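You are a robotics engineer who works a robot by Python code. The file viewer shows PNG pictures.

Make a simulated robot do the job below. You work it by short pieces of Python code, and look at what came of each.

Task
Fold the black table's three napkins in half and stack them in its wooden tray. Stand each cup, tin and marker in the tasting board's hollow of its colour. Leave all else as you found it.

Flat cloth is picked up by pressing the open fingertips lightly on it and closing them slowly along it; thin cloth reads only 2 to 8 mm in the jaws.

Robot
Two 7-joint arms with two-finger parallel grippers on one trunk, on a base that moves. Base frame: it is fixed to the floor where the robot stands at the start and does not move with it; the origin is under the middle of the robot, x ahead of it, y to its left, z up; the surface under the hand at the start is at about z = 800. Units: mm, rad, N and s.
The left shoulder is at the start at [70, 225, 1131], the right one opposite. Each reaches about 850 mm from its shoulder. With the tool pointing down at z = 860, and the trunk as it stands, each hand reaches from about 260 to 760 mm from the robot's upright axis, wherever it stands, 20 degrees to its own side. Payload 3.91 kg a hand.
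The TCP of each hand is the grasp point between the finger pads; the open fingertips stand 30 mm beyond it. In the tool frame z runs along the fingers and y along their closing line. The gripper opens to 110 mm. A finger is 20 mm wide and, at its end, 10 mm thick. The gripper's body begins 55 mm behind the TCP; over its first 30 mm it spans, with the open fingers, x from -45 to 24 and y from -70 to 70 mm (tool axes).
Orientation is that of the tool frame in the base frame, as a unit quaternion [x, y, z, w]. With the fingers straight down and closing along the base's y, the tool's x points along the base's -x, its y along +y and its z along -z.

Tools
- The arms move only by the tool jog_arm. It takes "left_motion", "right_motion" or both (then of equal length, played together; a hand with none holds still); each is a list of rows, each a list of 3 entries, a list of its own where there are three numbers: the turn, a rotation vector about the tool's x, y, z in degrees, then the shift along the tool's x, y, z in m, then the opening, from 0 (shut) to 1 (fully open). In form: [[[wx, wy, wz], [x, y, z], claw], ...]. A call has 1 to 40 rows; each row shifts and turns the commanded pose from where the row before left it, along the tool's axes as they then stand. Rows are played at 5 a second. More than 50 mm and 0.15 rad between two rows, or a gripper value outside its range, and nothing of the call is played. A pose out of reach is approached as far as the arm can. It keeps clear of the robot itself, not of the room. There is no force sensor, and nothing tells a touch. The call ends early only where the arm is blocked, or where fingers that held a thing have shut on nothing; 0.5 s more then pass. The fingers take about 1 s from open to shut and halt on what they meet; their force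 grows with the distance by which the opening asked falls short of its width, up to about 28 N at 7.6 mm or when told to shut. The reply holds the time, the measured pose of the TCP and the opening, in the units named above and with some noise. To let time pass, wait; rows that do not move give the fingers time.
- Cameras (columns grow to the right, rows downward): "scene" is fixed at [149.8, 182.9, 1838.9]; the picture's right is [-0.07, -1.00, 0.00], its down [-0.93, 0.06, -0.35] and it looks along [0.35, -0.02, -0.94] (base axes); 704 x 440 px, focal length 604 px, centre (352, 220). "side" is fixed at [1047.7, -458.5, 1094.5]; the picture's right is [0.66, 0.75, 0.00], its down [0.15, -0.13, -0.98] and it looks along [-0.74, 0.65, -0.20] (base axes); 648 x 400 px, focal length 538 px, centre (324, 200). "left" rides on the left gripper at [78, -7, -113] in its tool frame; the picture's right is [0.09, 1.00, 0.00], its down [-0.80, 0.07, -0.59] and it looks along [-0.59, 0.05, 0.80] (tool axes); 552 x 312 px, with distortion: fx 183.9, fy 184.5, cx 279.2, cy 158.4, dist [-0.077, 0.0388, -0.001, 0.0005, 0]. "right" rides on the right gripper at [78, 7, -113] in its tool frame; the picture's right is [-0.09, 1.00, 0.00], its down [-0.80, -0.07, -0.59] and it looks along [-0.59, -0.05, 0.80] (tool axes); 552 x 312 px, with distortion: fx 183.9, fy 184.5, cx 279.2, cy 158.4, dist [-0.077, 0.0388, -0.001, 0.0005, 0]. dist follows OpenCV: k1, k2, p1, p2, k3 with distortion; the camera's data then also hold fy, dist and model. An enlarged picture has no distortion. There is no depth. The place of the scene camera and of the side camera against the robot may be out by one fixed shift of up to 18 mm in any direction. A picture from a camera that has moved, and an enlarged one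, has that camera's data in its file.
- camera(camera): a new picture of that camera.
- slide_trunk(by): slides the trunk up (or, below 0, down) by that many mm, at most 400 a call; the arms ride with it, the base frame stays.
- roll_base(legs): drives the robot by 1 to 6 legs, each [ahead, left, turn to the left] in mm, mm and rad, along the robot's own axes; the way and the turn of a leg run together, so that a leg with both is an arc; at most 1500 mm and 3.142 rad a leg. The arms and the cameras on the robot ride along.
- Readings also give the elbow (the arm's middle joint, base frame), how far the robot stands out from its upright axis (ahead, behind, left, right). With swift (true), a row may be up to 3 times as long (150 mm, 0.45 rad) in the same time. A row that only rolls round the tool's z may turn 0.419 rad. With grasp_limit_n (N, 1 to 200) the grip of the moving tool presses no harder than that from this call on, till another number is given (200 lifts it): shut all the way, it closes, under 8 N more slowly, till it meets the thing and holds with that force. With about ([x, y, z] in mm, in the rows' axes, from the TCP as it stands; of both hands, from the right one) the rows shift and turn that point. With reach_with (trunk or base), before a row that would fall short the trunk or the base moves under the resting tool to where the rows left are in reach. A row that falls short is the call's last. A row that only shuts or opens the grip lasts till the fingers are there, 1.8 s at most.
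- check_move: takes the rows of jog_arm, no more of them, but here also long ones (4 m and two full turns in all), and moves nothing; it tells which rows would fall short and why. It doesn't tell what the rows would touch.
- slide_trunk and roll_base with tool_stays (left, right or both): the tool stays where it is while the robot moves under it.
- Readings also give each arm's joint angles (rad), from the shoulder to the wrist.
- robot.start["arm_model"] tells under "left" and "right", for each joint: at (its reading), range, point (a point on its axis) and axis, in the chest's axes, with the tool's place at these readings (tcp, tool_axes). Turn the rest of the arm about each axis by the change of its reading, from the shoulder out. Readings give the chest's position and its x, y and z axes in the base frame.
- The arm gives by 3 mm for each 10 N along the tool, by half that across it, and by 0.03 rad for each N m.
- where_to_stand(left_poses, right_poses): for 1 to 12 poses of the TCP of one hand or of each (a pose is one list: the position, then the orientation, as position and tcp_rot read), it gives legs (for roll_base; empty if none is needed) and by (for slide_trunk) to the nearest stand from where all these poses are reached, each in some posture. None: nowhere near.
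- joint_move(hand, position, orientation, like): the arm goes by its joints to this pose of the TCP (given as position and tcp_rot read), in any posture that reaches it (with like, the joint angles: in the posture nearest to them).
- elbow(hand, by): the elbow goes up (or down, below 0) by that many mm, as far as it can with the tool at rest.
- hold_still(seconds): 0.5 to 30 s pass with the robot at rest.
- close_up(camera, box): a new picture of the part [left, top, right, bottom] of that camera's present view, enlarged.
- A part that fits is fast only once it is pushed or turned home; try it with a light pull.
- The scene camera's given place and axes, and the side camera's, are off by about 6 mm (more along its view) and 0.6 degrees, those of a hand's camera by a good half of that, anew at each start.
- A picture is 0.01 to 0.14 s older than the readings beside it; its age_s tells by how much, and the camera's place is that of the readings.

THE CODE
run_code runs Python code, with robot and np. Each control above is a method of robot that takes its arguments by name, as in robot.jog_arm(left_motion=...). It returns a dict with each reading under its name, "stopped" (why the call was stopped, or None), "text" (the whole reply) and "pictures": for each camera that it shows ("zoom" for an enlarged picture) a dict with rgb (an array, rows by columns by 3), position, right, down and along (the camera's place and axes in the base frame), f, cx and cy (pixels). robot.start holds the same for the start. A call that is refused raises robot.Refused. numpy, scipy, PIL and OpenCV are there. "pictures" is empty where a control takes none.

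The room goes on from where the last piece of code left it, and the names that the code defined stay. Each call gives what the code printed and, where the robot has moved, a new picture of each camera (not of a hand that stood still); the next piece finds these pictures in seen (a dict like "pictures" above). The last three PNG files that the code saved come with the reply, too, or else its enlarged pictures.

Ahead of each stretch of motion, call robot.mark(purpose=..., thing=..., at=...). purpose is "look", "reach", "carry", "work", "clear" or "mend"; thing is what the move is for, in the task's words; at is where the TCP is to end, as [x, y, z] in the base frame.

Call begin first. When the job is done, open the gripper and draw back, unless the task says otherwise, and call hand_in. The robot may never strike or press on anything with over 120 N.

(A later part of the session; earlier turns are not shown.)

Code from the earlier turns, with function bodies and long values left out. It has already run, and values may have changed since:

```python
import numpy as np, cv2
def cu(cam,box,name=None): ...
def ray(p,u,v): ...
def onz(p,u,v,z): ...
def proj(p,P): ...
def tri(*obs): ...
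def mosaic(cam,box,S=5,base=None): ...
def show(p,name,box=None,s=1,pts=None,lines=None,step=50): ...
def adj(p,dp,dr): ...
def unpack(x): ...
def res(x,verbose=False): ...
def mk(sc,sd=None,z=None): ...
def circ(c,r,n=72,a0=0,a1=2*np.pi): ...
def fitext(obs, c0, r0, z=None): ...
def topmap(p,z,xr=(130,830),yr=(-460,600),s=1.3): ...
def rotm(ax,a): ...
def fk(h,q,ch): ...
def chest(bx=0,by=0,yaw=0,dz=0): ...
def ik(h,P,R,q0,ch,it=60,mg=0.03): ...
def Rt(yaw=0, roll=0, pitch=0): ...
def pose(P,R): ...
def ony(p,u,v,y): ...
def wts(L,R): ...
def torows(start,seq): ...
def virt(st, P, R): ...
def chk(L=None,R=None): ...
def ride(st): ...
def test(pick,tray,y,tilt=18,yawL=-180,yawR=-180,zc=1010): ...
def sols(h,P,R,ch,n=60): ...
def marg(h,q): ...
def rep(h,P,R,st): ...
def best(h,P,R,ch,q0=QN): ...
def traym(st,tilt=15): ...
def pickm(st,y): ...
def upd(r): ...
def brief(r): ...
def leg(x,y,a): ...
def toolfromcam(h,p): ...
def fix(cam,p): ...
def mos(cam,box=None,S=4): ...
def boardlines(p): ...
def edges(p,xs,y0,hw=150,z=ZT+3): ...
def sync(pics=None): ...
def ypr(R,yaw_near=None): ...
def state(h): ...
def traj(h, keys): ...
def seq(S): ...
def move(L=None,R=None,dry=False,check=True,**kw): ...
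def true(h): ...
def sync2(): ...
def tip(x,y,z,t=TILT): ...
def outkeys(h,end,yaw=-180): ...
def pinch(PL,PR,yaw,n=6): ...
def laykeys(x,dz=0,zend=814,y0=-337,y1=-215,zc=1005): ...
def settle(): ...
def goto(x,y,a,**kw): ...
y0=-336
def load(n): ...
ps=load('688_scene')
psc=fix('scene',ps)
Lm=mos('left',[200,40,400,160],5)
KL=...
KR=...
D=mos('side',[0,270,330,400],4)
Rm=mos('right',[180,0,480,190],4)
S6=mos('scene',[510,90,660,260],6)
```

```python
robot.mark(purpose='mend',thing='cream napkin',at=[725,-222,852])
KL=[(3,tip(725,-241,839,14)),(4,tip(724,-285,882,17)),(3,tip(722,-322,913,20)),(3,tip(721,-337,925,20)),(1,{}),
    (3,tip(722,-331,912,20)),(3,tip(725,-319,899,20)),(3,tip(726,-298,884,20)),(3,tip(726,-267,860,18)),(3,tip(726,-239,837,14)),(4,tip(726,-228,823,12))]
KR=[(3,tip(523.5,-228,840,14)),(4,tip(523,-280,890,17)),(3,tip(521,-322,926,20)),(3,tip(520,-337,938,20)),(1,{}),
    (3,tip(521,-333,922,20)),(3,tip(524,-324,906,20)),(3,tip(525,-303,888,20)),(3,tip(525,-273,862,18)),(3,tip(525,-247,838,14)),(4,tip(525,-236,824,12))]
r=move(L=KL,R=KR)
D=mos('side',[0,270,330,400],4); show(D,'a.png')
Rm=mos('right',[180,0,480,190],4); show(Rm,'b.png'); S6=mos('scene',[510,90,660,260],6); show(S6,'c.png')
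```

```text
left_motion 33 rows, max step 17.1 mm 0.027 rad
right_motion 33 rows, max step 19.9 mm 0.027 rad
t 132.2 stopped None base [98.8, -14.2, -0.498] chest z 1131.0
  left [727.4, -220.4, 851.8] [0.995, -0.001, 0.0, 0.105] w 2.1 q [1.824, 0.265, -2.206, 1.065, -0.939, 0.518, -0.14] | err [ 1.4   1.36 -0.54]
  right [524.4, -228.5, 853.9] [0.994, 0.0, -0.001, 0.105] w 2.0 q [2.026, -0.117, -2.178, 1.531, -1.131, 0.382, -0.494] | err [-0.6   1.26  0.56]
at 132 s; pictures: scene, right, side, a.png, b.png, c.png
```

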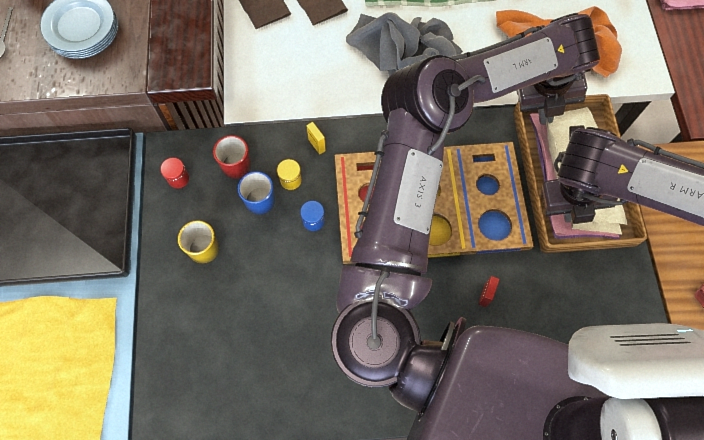

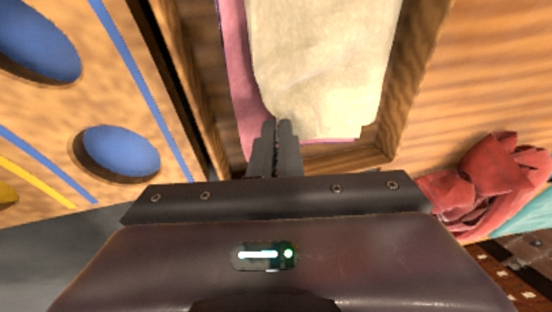

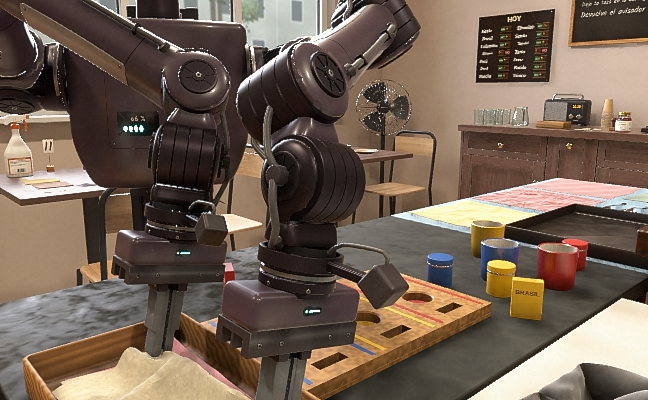

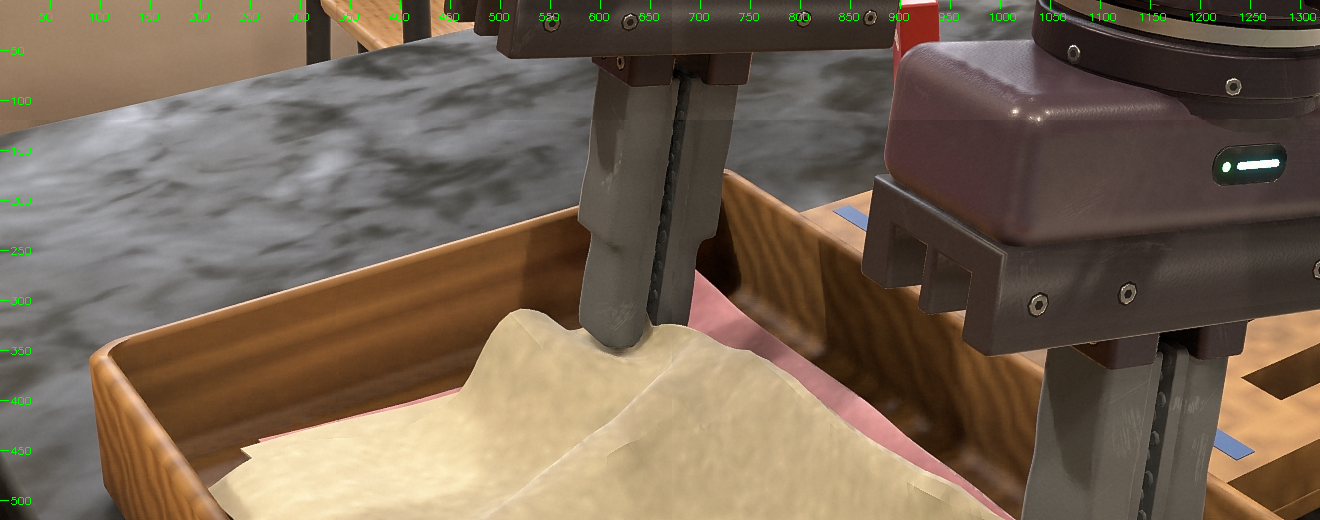

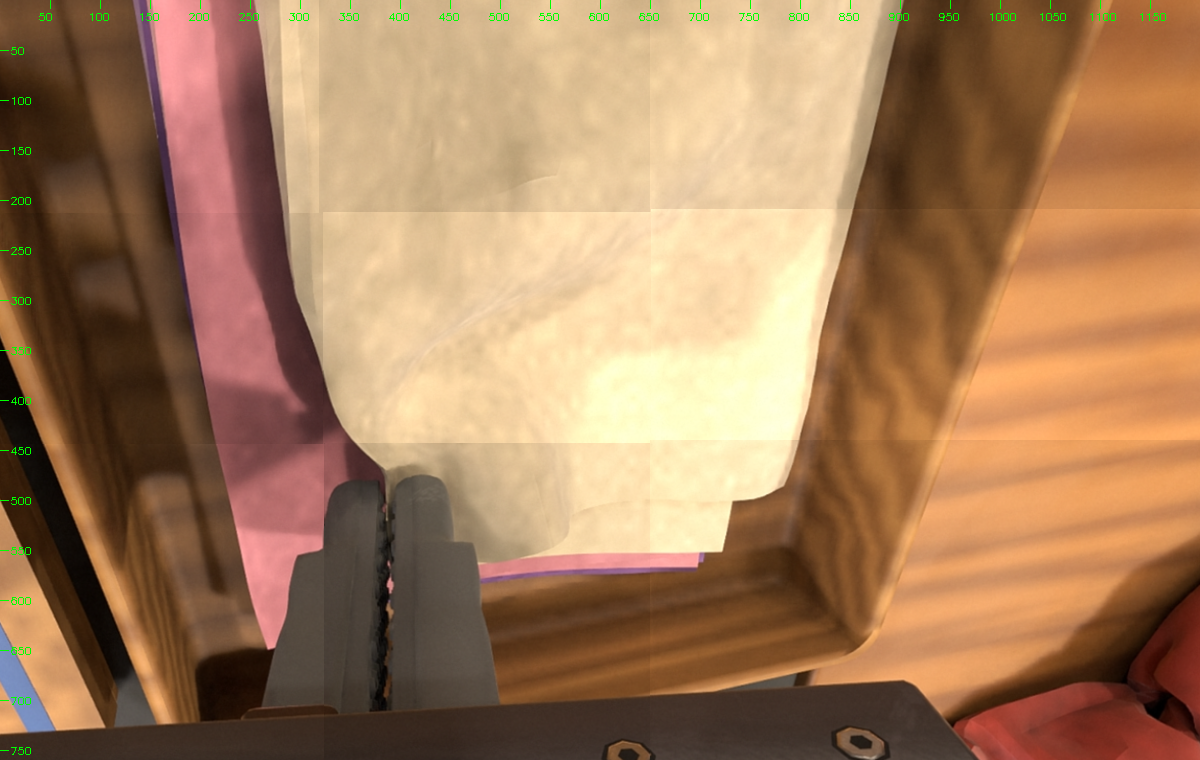

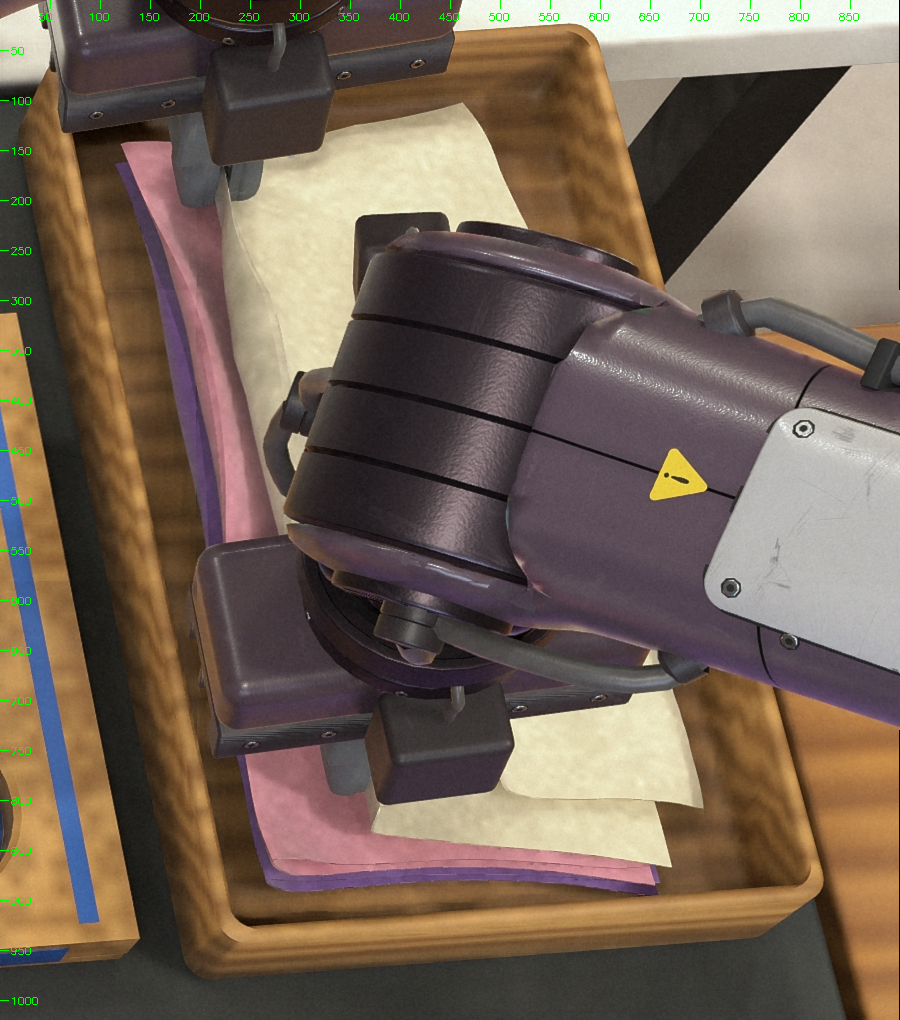

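```python
robot.mark(purpose='clear',thing='cream napkin',at=[726,-190,900])
sl=state('left'); sr=state('right')
r=move(L=[(2,dict(w=16)),(2,{}),(3,dict(y=sl[1]+14,z=sl[2]+14)),(4,dict(y=sl[1]+30,z=sl[2]+50,w=24))],
       R=[(2,dict(w=18)),(2,{}),(3,dict(y=sr[1]+6,z=sr[2]+14)),(4,dict(y=sr[1]+10,z=sr[2]+42,w=30,roll=-6))])
D=mos('side',[0,270,330,400],4); show(D,'a.png')
Rm=mos('right',[180,0,480,190],4); Lm=mos('left',[180,40,480,190],4); show(np.concatenate([Lm['rgb'],Rm['rgb']]),'b.png'); S6=mos('scene',[510,90,660,260],6); show(S6,'c.png')
```

```text
left_motion 11 rows, max step 13.1 mm 0.000 rad
right_motion 11 rows, max step 9.4 mm 0.036 rad
t 136.2 stopped None base [98.8, -14.1, -0.498] chest z 1131.0
  left [727.3, -190.7, 902.0] [0.995, -0.001, -0.001, 0.103] w 24.3 q [1.943, 0.368, -2.187, 1.187, -1.019, 0.539, -0.164] | err [ 1.3   1.06 -0.34]
  right [524.5, -218.6, 896.4] [0.999, 0.001, -0.001, 0.052] w 30.9 q [2.086, -0.026, -2.096, 1.569, -1.136, 0.463, -0.524] | err [-0.5   1.16  1.06]
at 136 s; pictures: scene, right, left, side, a.png, b.png, c.png
```

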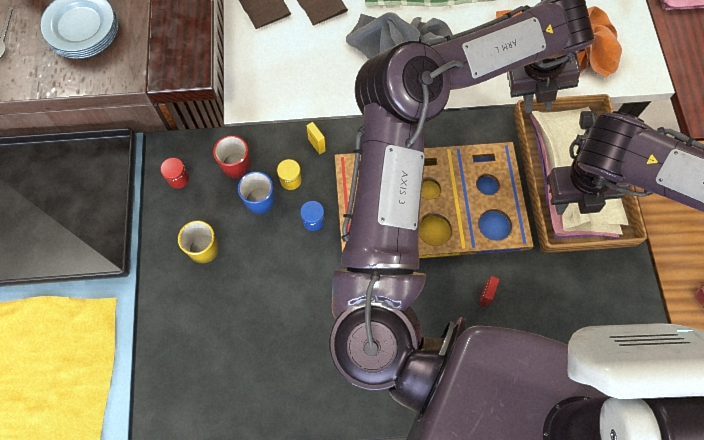

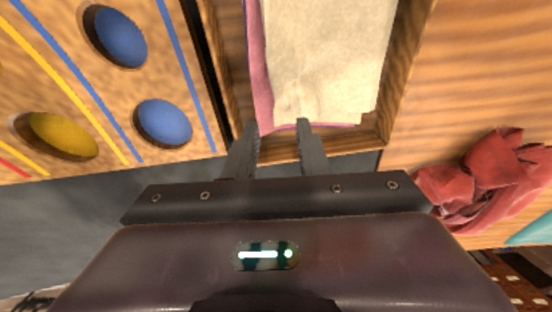

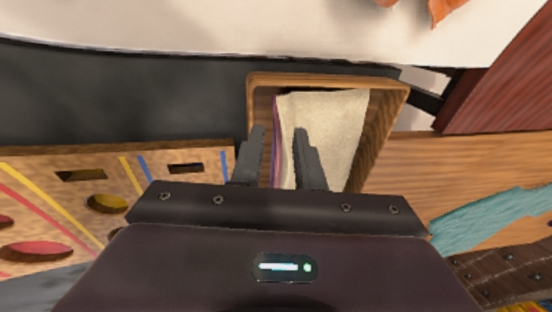

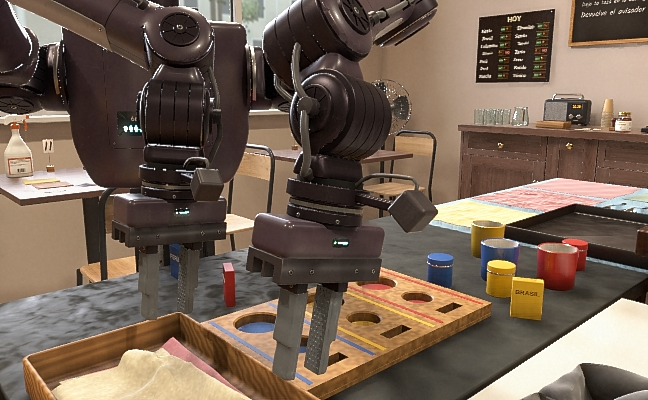

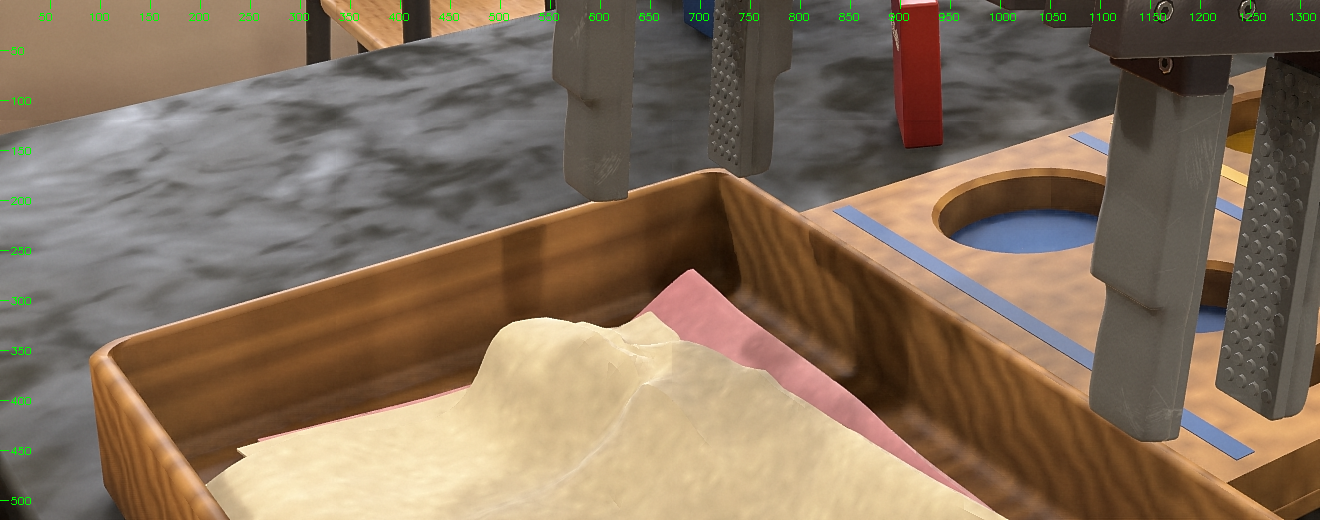

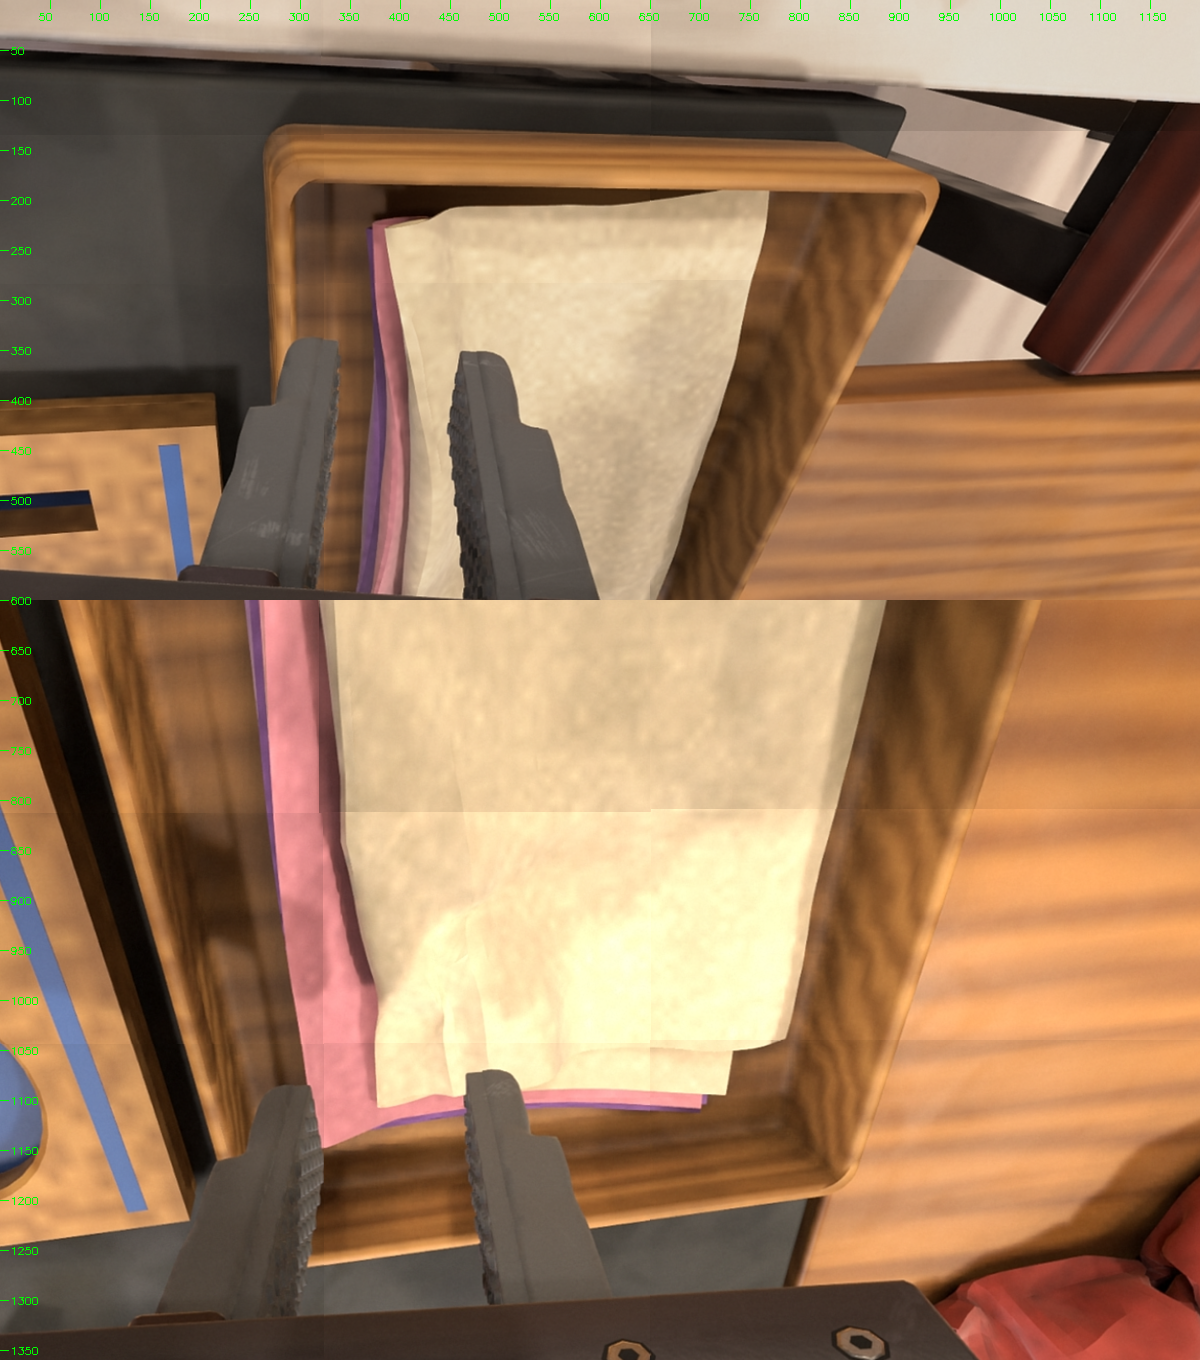

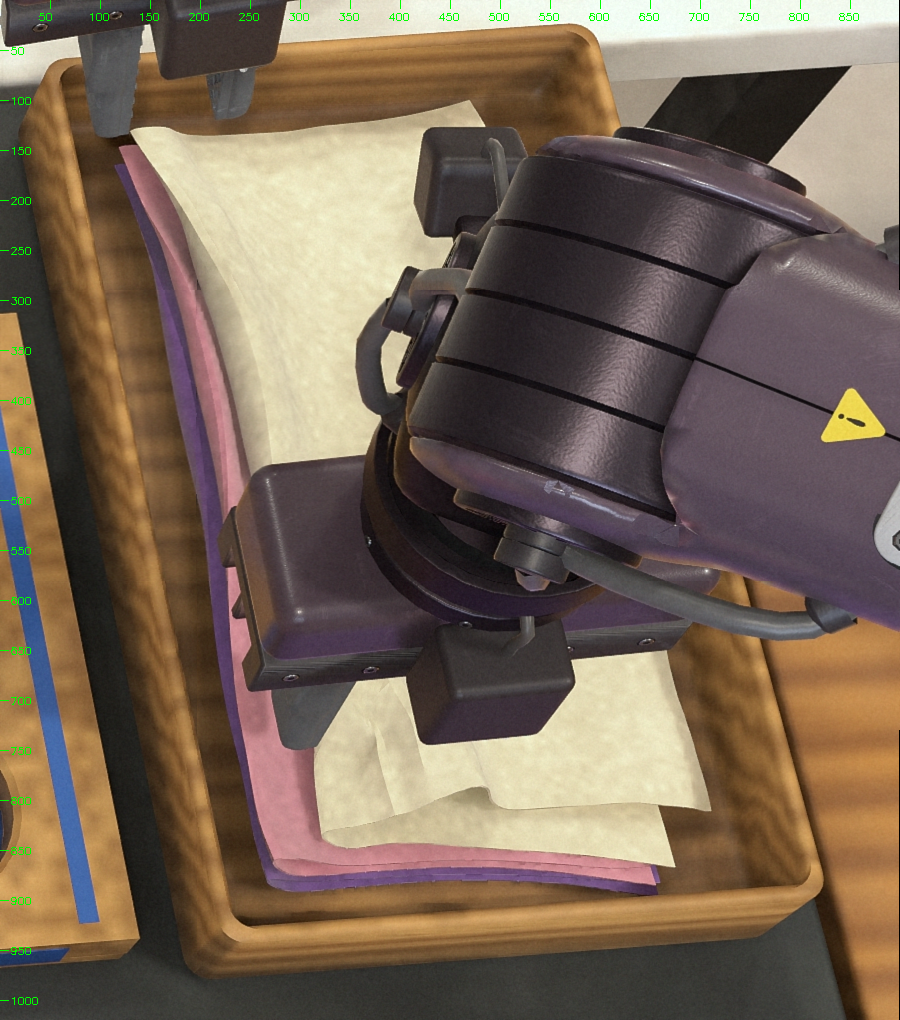

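```python
print('top corner',tri((S6,710,810),(Rm,786,438),(D,205,485)),'bottom corner',tri((S6,674,866),(Rm,726,495),(D,237,448)))
print('arch',tri((S6,478,788),(Rm,520,492),(D,540,318)),'fold end',tri((S6,322,836),(Rm,378,507),(D,652,312)))
print('far top',onz(S6,470,101,810),'far fold',tri((S6,131,130),(Lm,386,228)))
R6=mos('right',[250,60,400,150],8); D6=mos('side',[90,330,220,400],8)
Q=np.array([[x,y,z] for x in(510,525,540) for y,z in((-256,832),(-241,820),(-271,820))])
show(R6,'a.png',pts=proj(R6,Q)); show(D6,'b.png',pts=proj(D6,Q))
```

```text
top corner (array([ 506.9, -341.8,  811.3]), [1.2, 1.5, 1.3]) bottom corner (array([ 489.6, -328.6,  809. ]), [0.7, 0.8, 0.2])
arch (array([ 511.3, -259.1,  832. ]), [4.5, 0.7, 4.0]) fold end (array([ 503.6, -220.4,  816.8]), [0.5, 0.7, 0.6])
far top [ 755.81 -319.69  810.  ] far fold (array([ 744.3, -202.3,  823.8]), [0.7, 0.7])
at 136 s; pictures: a.png, b.png
```

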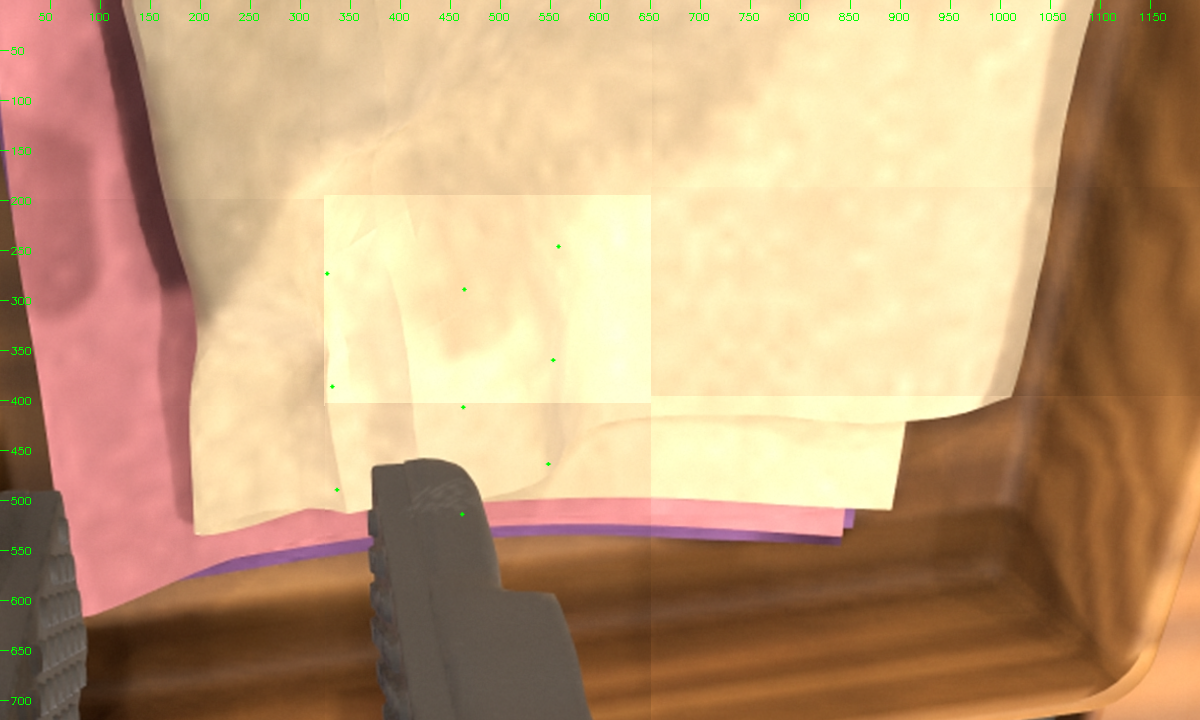

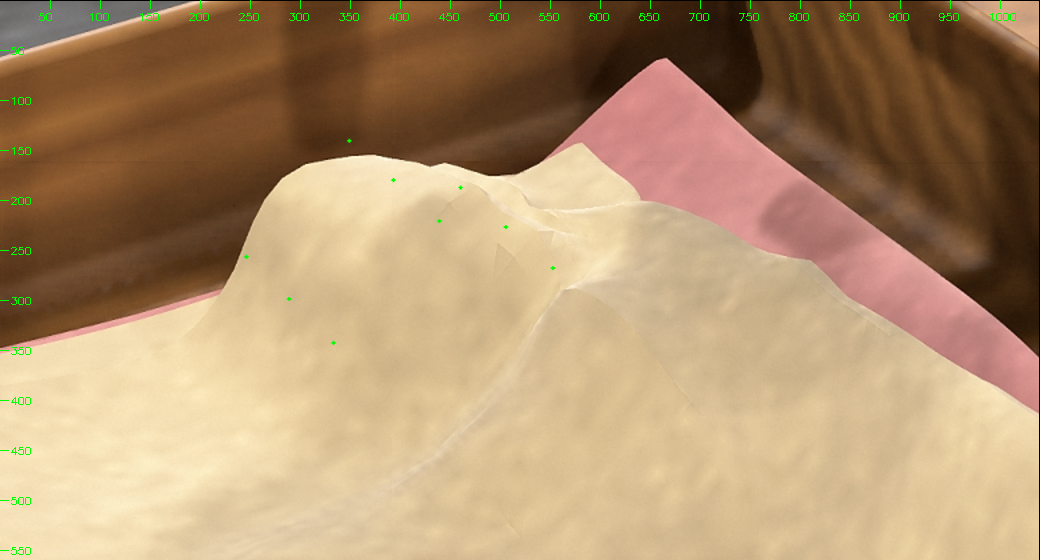

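```python
robot.mark(purpose='mend',thing='cream napkin',at=[521,-258,847])
r=move(R=[(4,dict(p=[521,-258,872],roll=0,w=36)),(4,dict(z=847)),(1,{}),(7,dict(w=0)),(2,{})])
print(true('right'))
D=mos('side',[0,300,260,400],5); show(D,'a.png')
Rm=mos('right',[180,0,480,190],4); show(Rm,'b.png')
```

```text
right_motion 18 rows, max step 15.3 mm 0.036 rad
t 141.1 stopped None base [98.8, -14.2, -0.498] chest z 1131.6
  left [727.2, -191.0, 902.0] [0.995, -0.001, -0.001, 0.103] w 24.3 q [1.941, 0.368, -2.187, 1.187, -1.019, 0.538, -0.164] | err [ 1.2   0.76 -0.34]
  right [519.6, -257.0, 847.6] [1.0, 0.002, 0.0, 0.0] w 9.4 q [1.99, 0.11, -2.18, 1.599, -0.997, 0.396, -0.599] | err [-1.4  1.   0.6]
(array([ 520.55, -257.17,  847.11]), array([-179.76,   -0.07,   -0.01]))
at 141 s; pictures: scene, right, side, a.png, b.png
```

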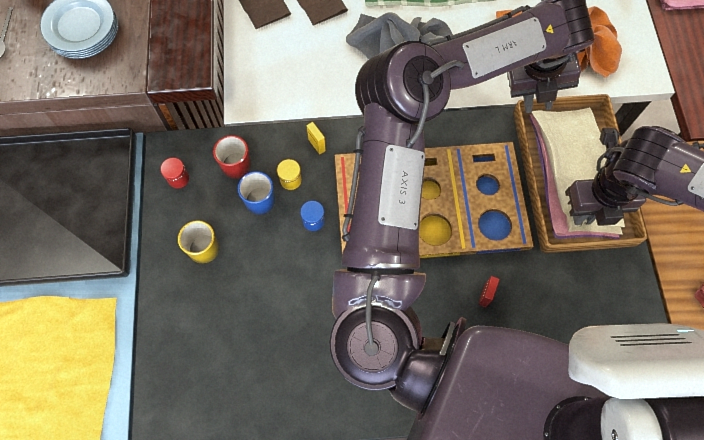

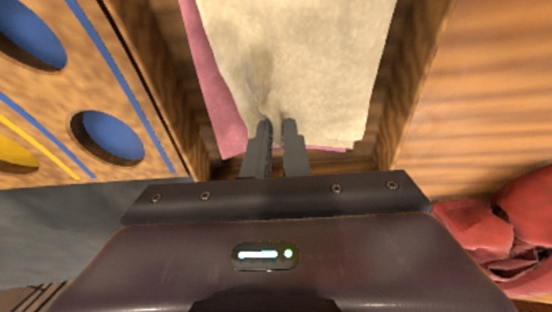

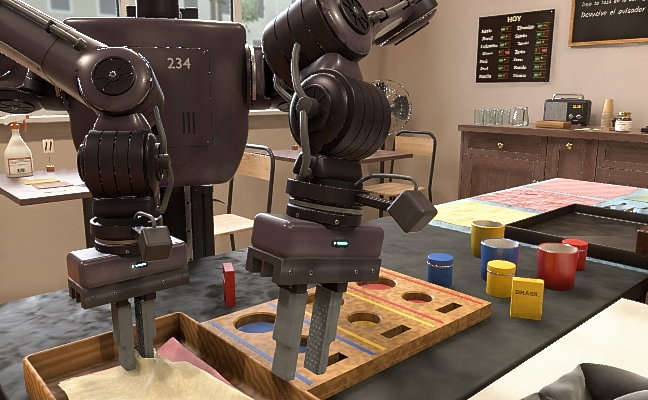

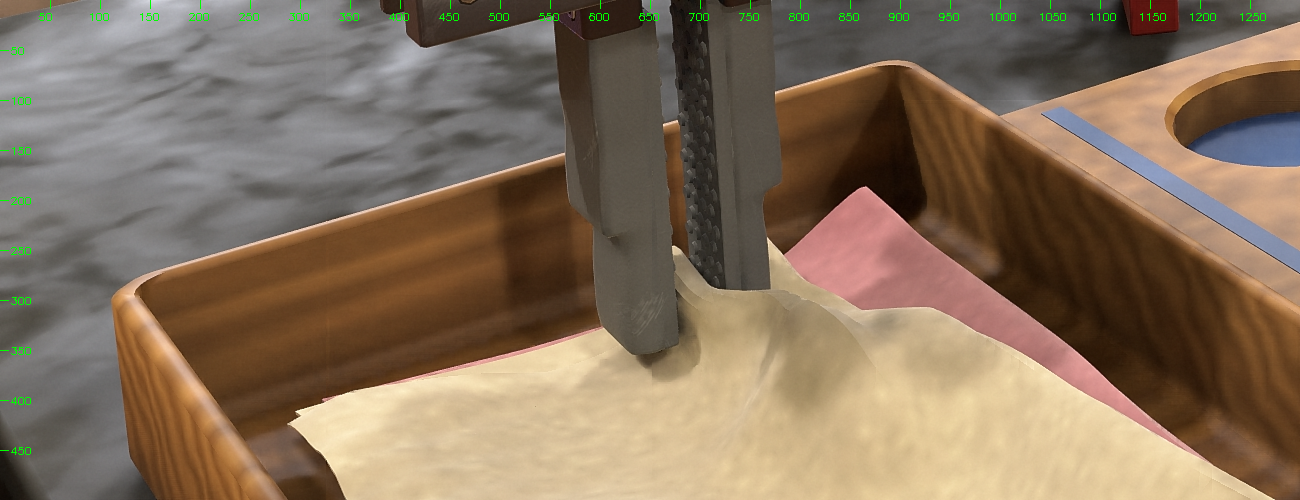

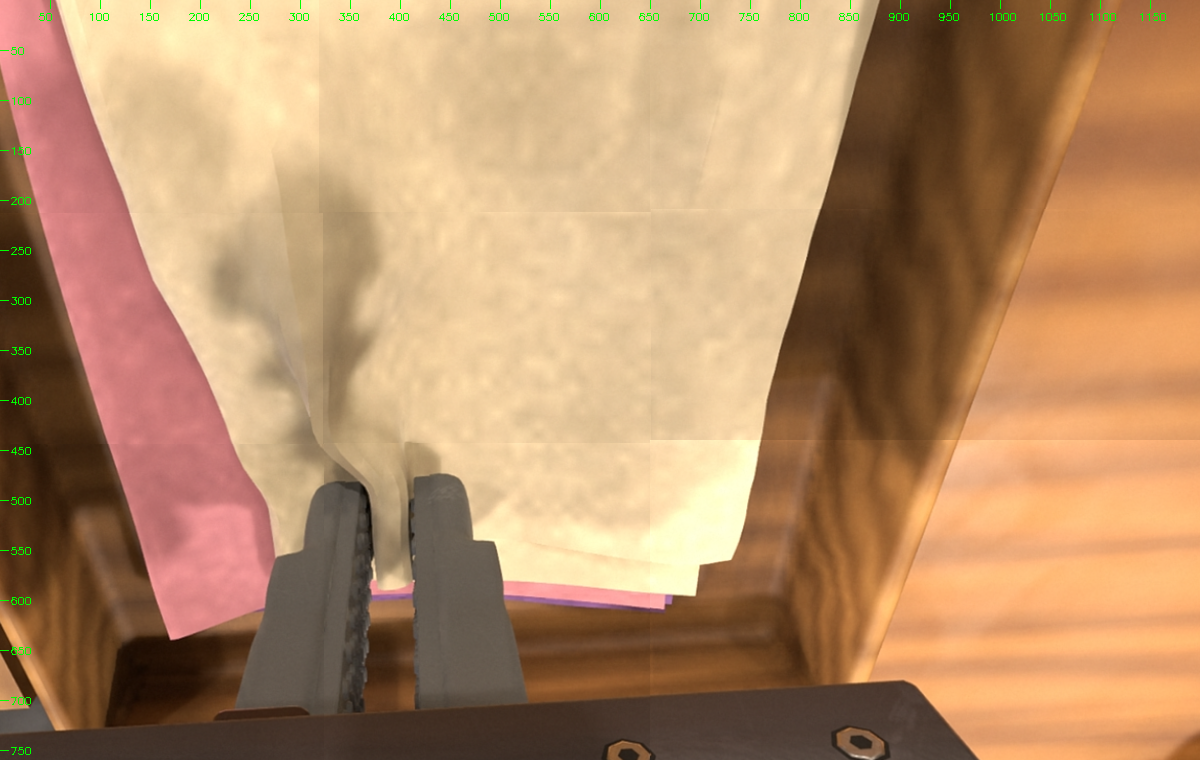

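```python
print('top',onz(Rm,732,560,810.5),'bottom',onz(Rm,695,596,809))
r=move(R=[(3,dict(x=518,y=-252,z=856)),(5,dict(x=513,y=-238,z=858,roll=-10))])
print(true('right'))
D=mos('side',[0,300,260,400],5); show(D,'a.png')
Rm=mos('right',[180,0,480,190],4); show(Rm,'b.png'); S6=mos('scene',[510,90,660,260],6); show(S6,'c.png')
```

```text
top [ 500.46 -335.54  810.5 ] bottom [ 489.82 -329.16  809.  ]
right_motion 8 rows, max step 4.9 mm 0.052 rad
t 143.0 stopped None base [98.8, -14.1, -0.498] chest z 1131.6
  left [727.4, -190.6, 901.9] [0.995, -0.001, -0.001, 0.103] w 24.3 q [1.941, 0.367, -2.189, 1.187, -1.019, 0.538, -0.164] | err [ 1.4   1.16 -0.44]
  right [512.1, -237.3, 859.3] [0.996, -0.002, -0.002, 0.085] w 9.4 q [2.039, -0.033, -2.161, 1.606, -1.117, 0.368, -0.492] | err [-0.9  0.7  1.3]
(array([ 513.04, -237.37,  858.66]), array([179.78,  -9.89,  -0.25]))
at 143 s; pictures: scene, right, side, a.png, b.png, c.png
```

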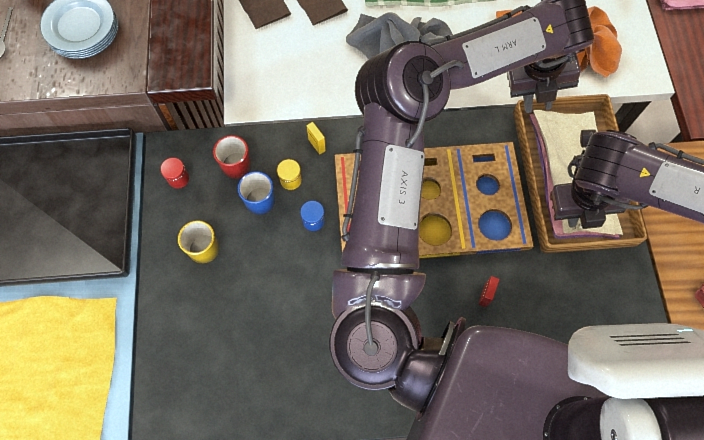

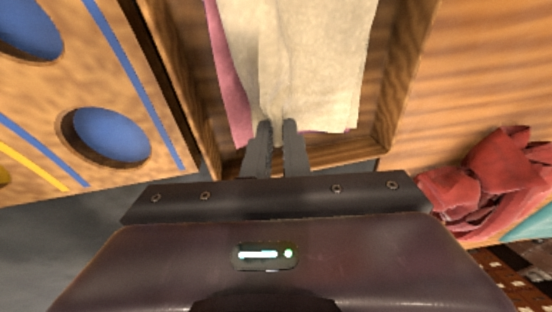

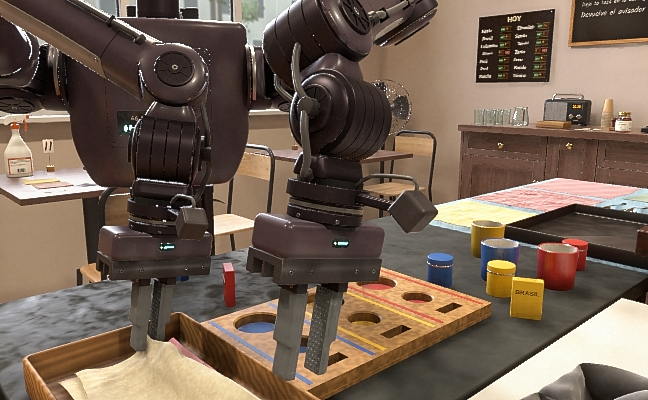

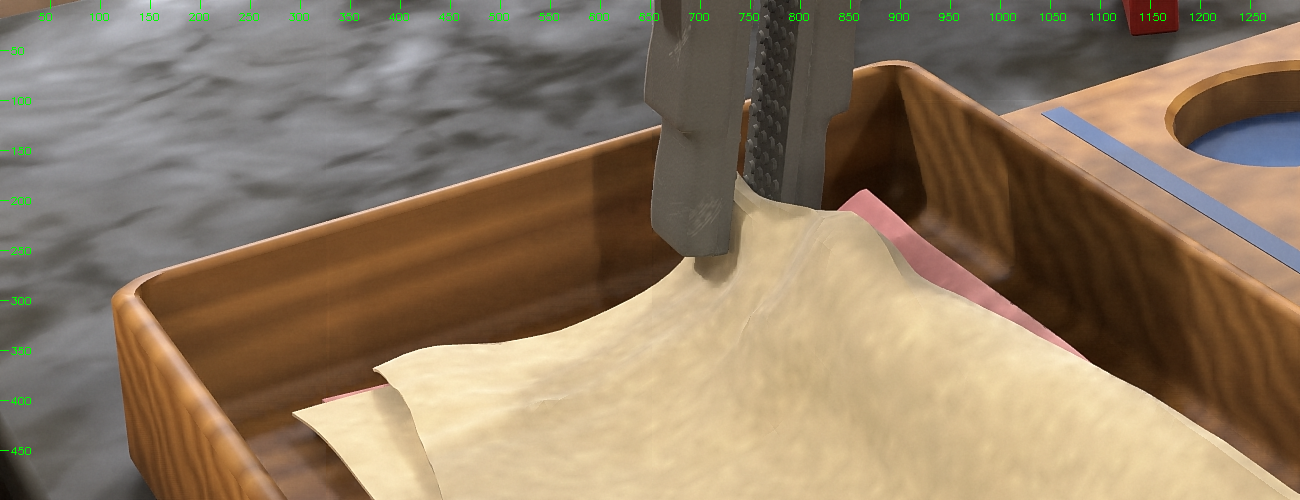

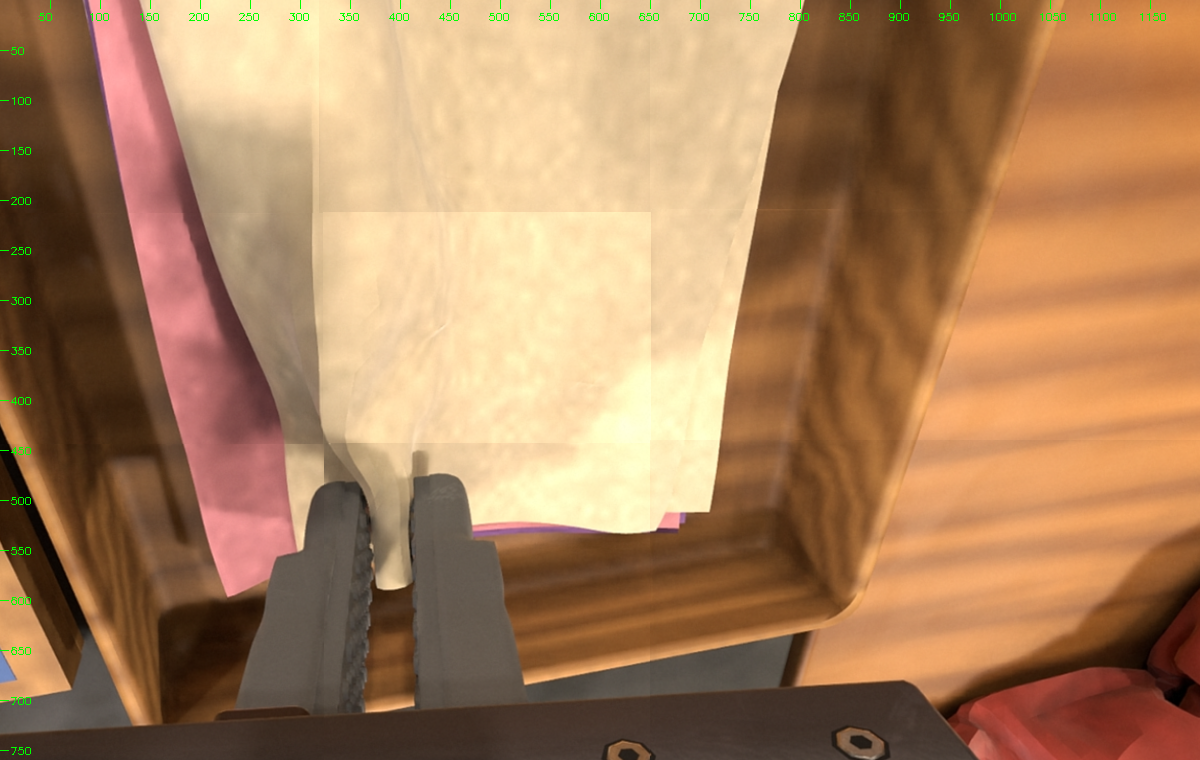

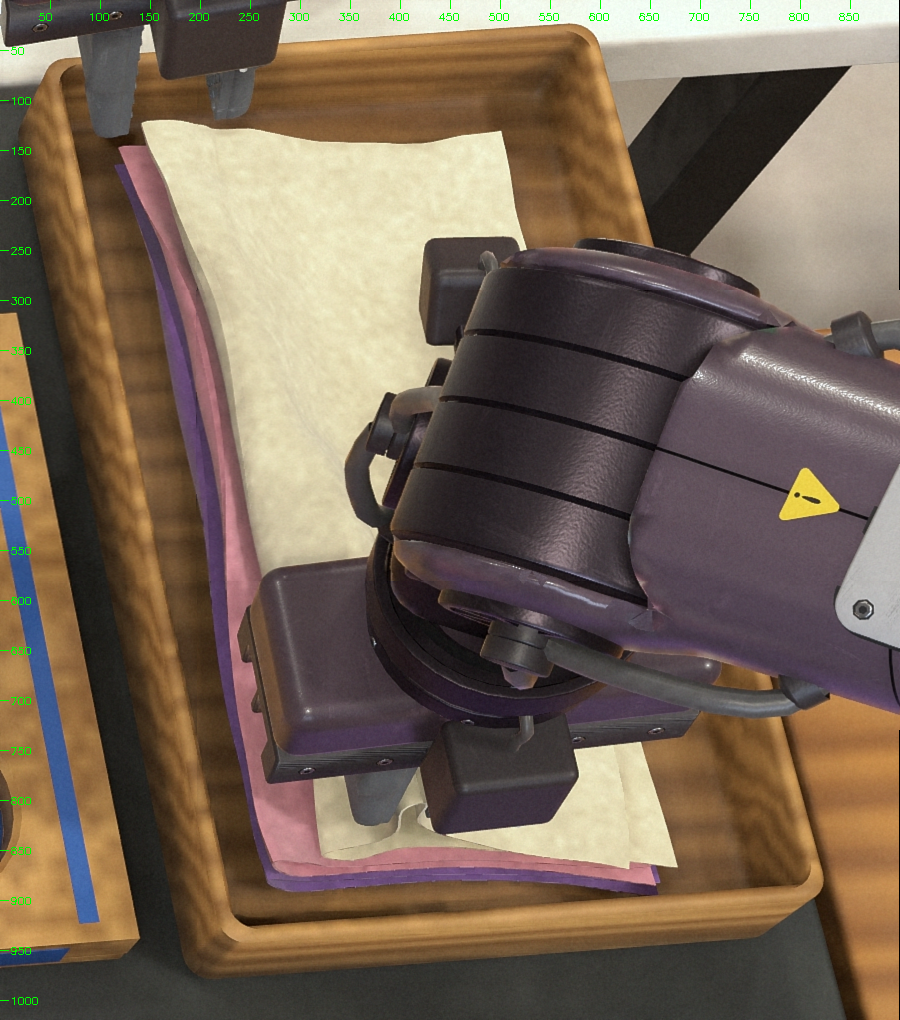

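```python
print('top',tri((Rm,656,531),(D,373,369),(S6,629,868)),'bottom',tri((Rm,709,512),(D,293,412),(S6,677,866)))
r=move(R=[(5,dict(x=514,y=-245,z=845.5,roll=0)),(1,dict(w=10)),(6,dict(w=38)),(2,{}),(4,dict(z=872))])
D=mos('side',[0,300,260,400],5); show(D,'a.png')
Rm=mos('right',[180,0,480,190],4); show(Rm,'b.png'); S6=mos('scene',[510,90,660,260],6); show(S6,'c.png')
```

```text
top (array([ 488.7, -313. ,  812.4]), [0.5, 0.2, 0.4]) bottom (array([ 489.5, -329.3,  808.9]), [0.6, 0.2, 0.4])
right_motion 18 rows, max step 9.1 mm 0.052 rad
t 151.9 stopped None base [98.8, -14.2, -0.498] chest z 1131.6
  left [727.2, -190.9, 902.0] [0.995, 0.0, -0.001, 0.103] w 24.3 q [1.941, 0.368, -2.187, 1.187, -1.019, 0.538, -0.164] | err [ 1.2   0.86 -0.34]
  right [512.4, -244.3, 873.3] [1.0, -0.002, 0.001, -0.003] w 36.4 q [2.032, 0.126, -2.124, 1.646, -1.042, 0.417, -0.564] | err [-1.6  0.7  1.3]
at 152 s; pictures: scene, right, side, a.png, b.png, c.png
```

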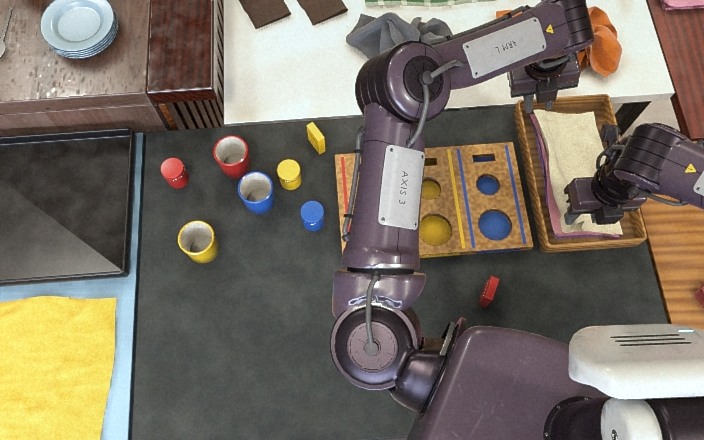

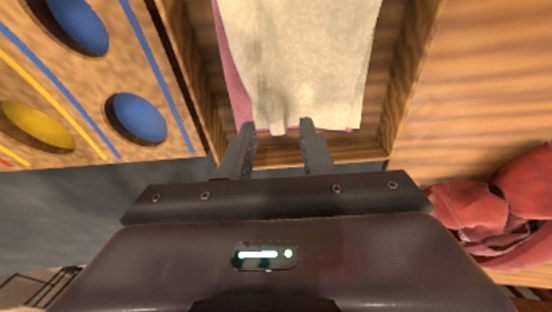

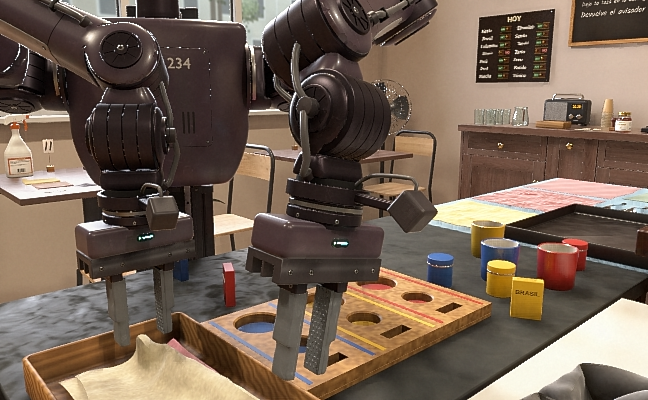

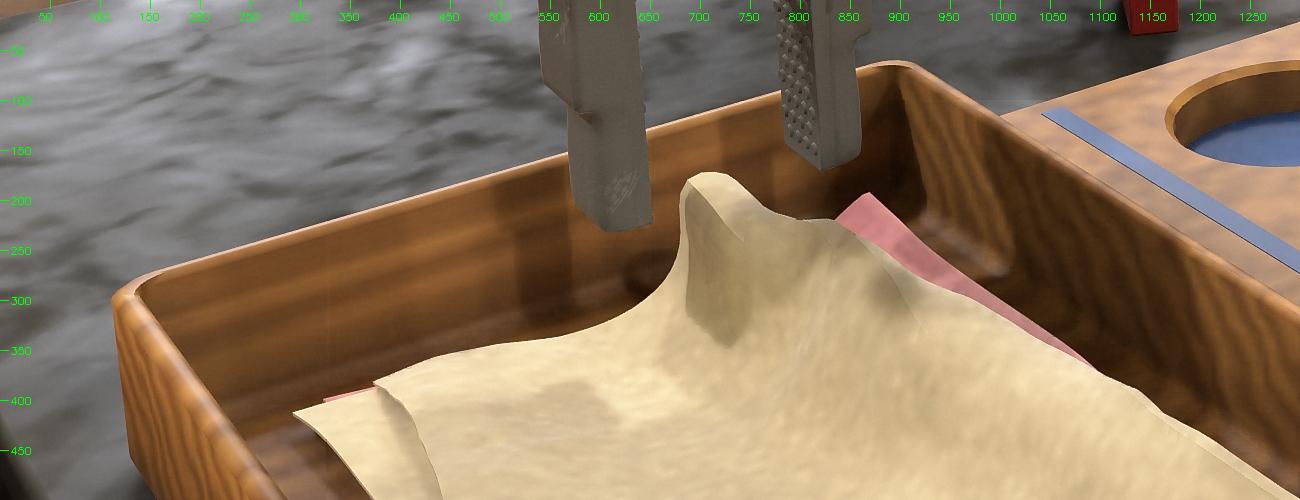

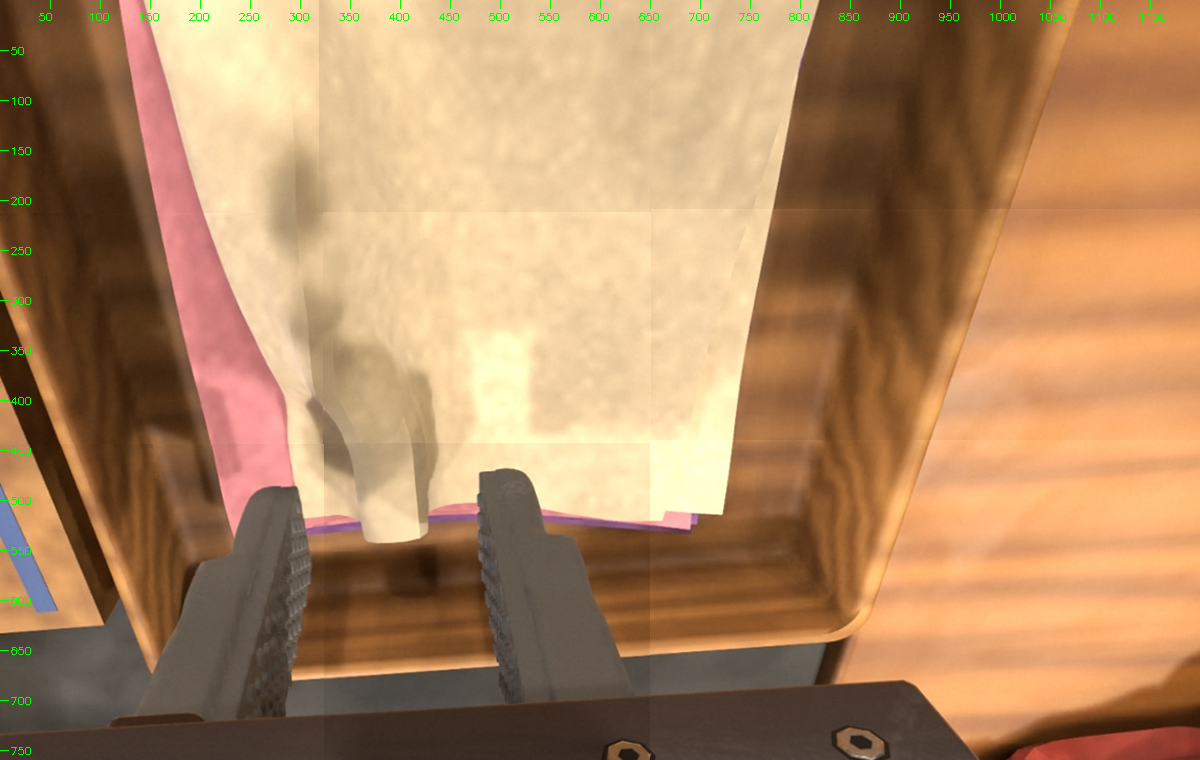

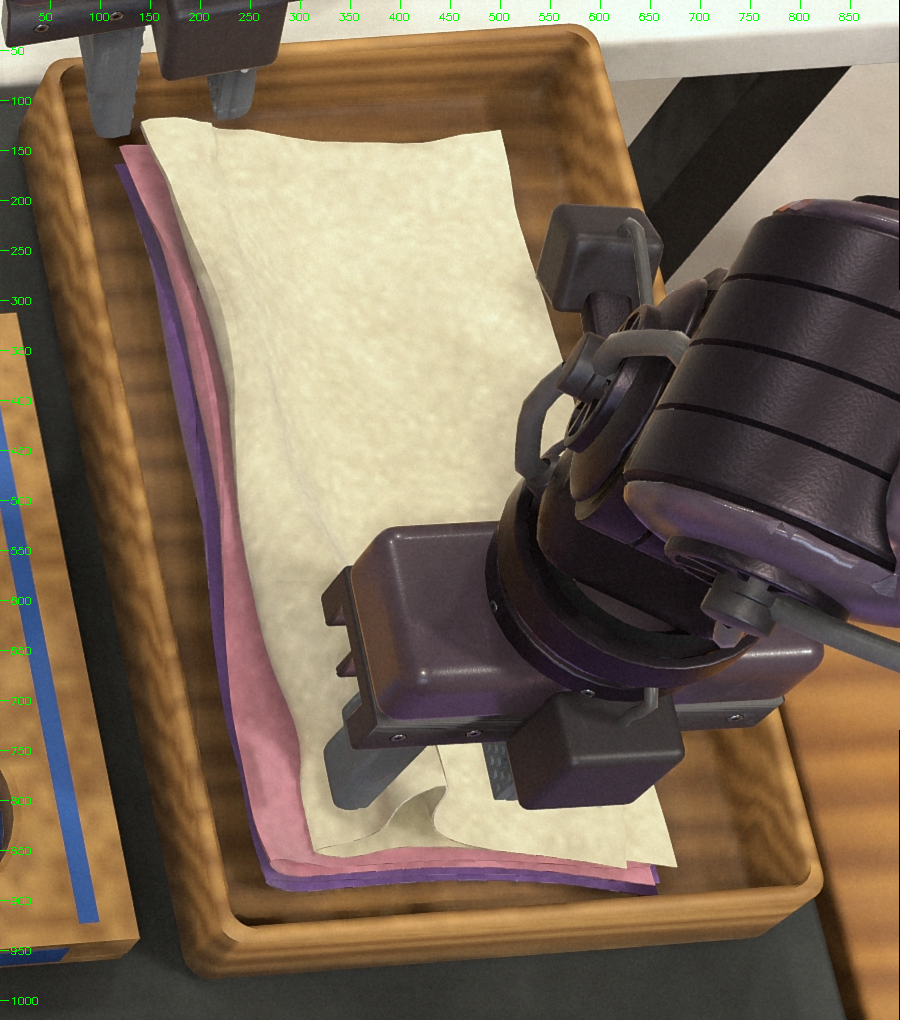

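```python
print('pleat',tri((Rm,425,537),(D,688,180),(S6,444,788)),'top',tri((Rm,662,521),(D,373,384),(S6,627,868)))
r=move(R=[(3,dict(x=511,y=-246.5,z=858,w=27)),(5,dict(z=839.5)),(1,{})])
print(true('right'))
D=mos('side',[0,300,260,400],5); show(D,'a.png')
```

```text
pleat (array([ 507.7, -250.1,  842. ]), [1.3, 0.8, 0.9]) top (array([ 489.6, -313.6,  809.4]), [0.4, 0.3, 0.2])
right_motion 9 rows, max step 6.0 mm 0.000 rad
t 153.8 stopped None base [98.8, -14.2, -0.498] chest z 1131.7
  left [727.1, -190.9, 902.0] [0.995, -0.001, -0.001, 0.103] w 24.3 q [1.941, 0.368, -2.187, 1.187, -1.019, 0.538, -0.164] | err [ 1.1   0.86 -0.34]
  right [509.7, -245.4, 840.4] [1.0, -0.001, -0.001, -0.002] w 27.4 q [1.967, 0.115, -2.155, 1.634, -1.011, 0.36, -0.564] | err [-1.3  1.1  0.9]
(array([ 510.59, -245.39,  839.94]), array([179.84,   0.09,  -0.17]))
at 154 s; pictures: scene, right, side, a.png
```

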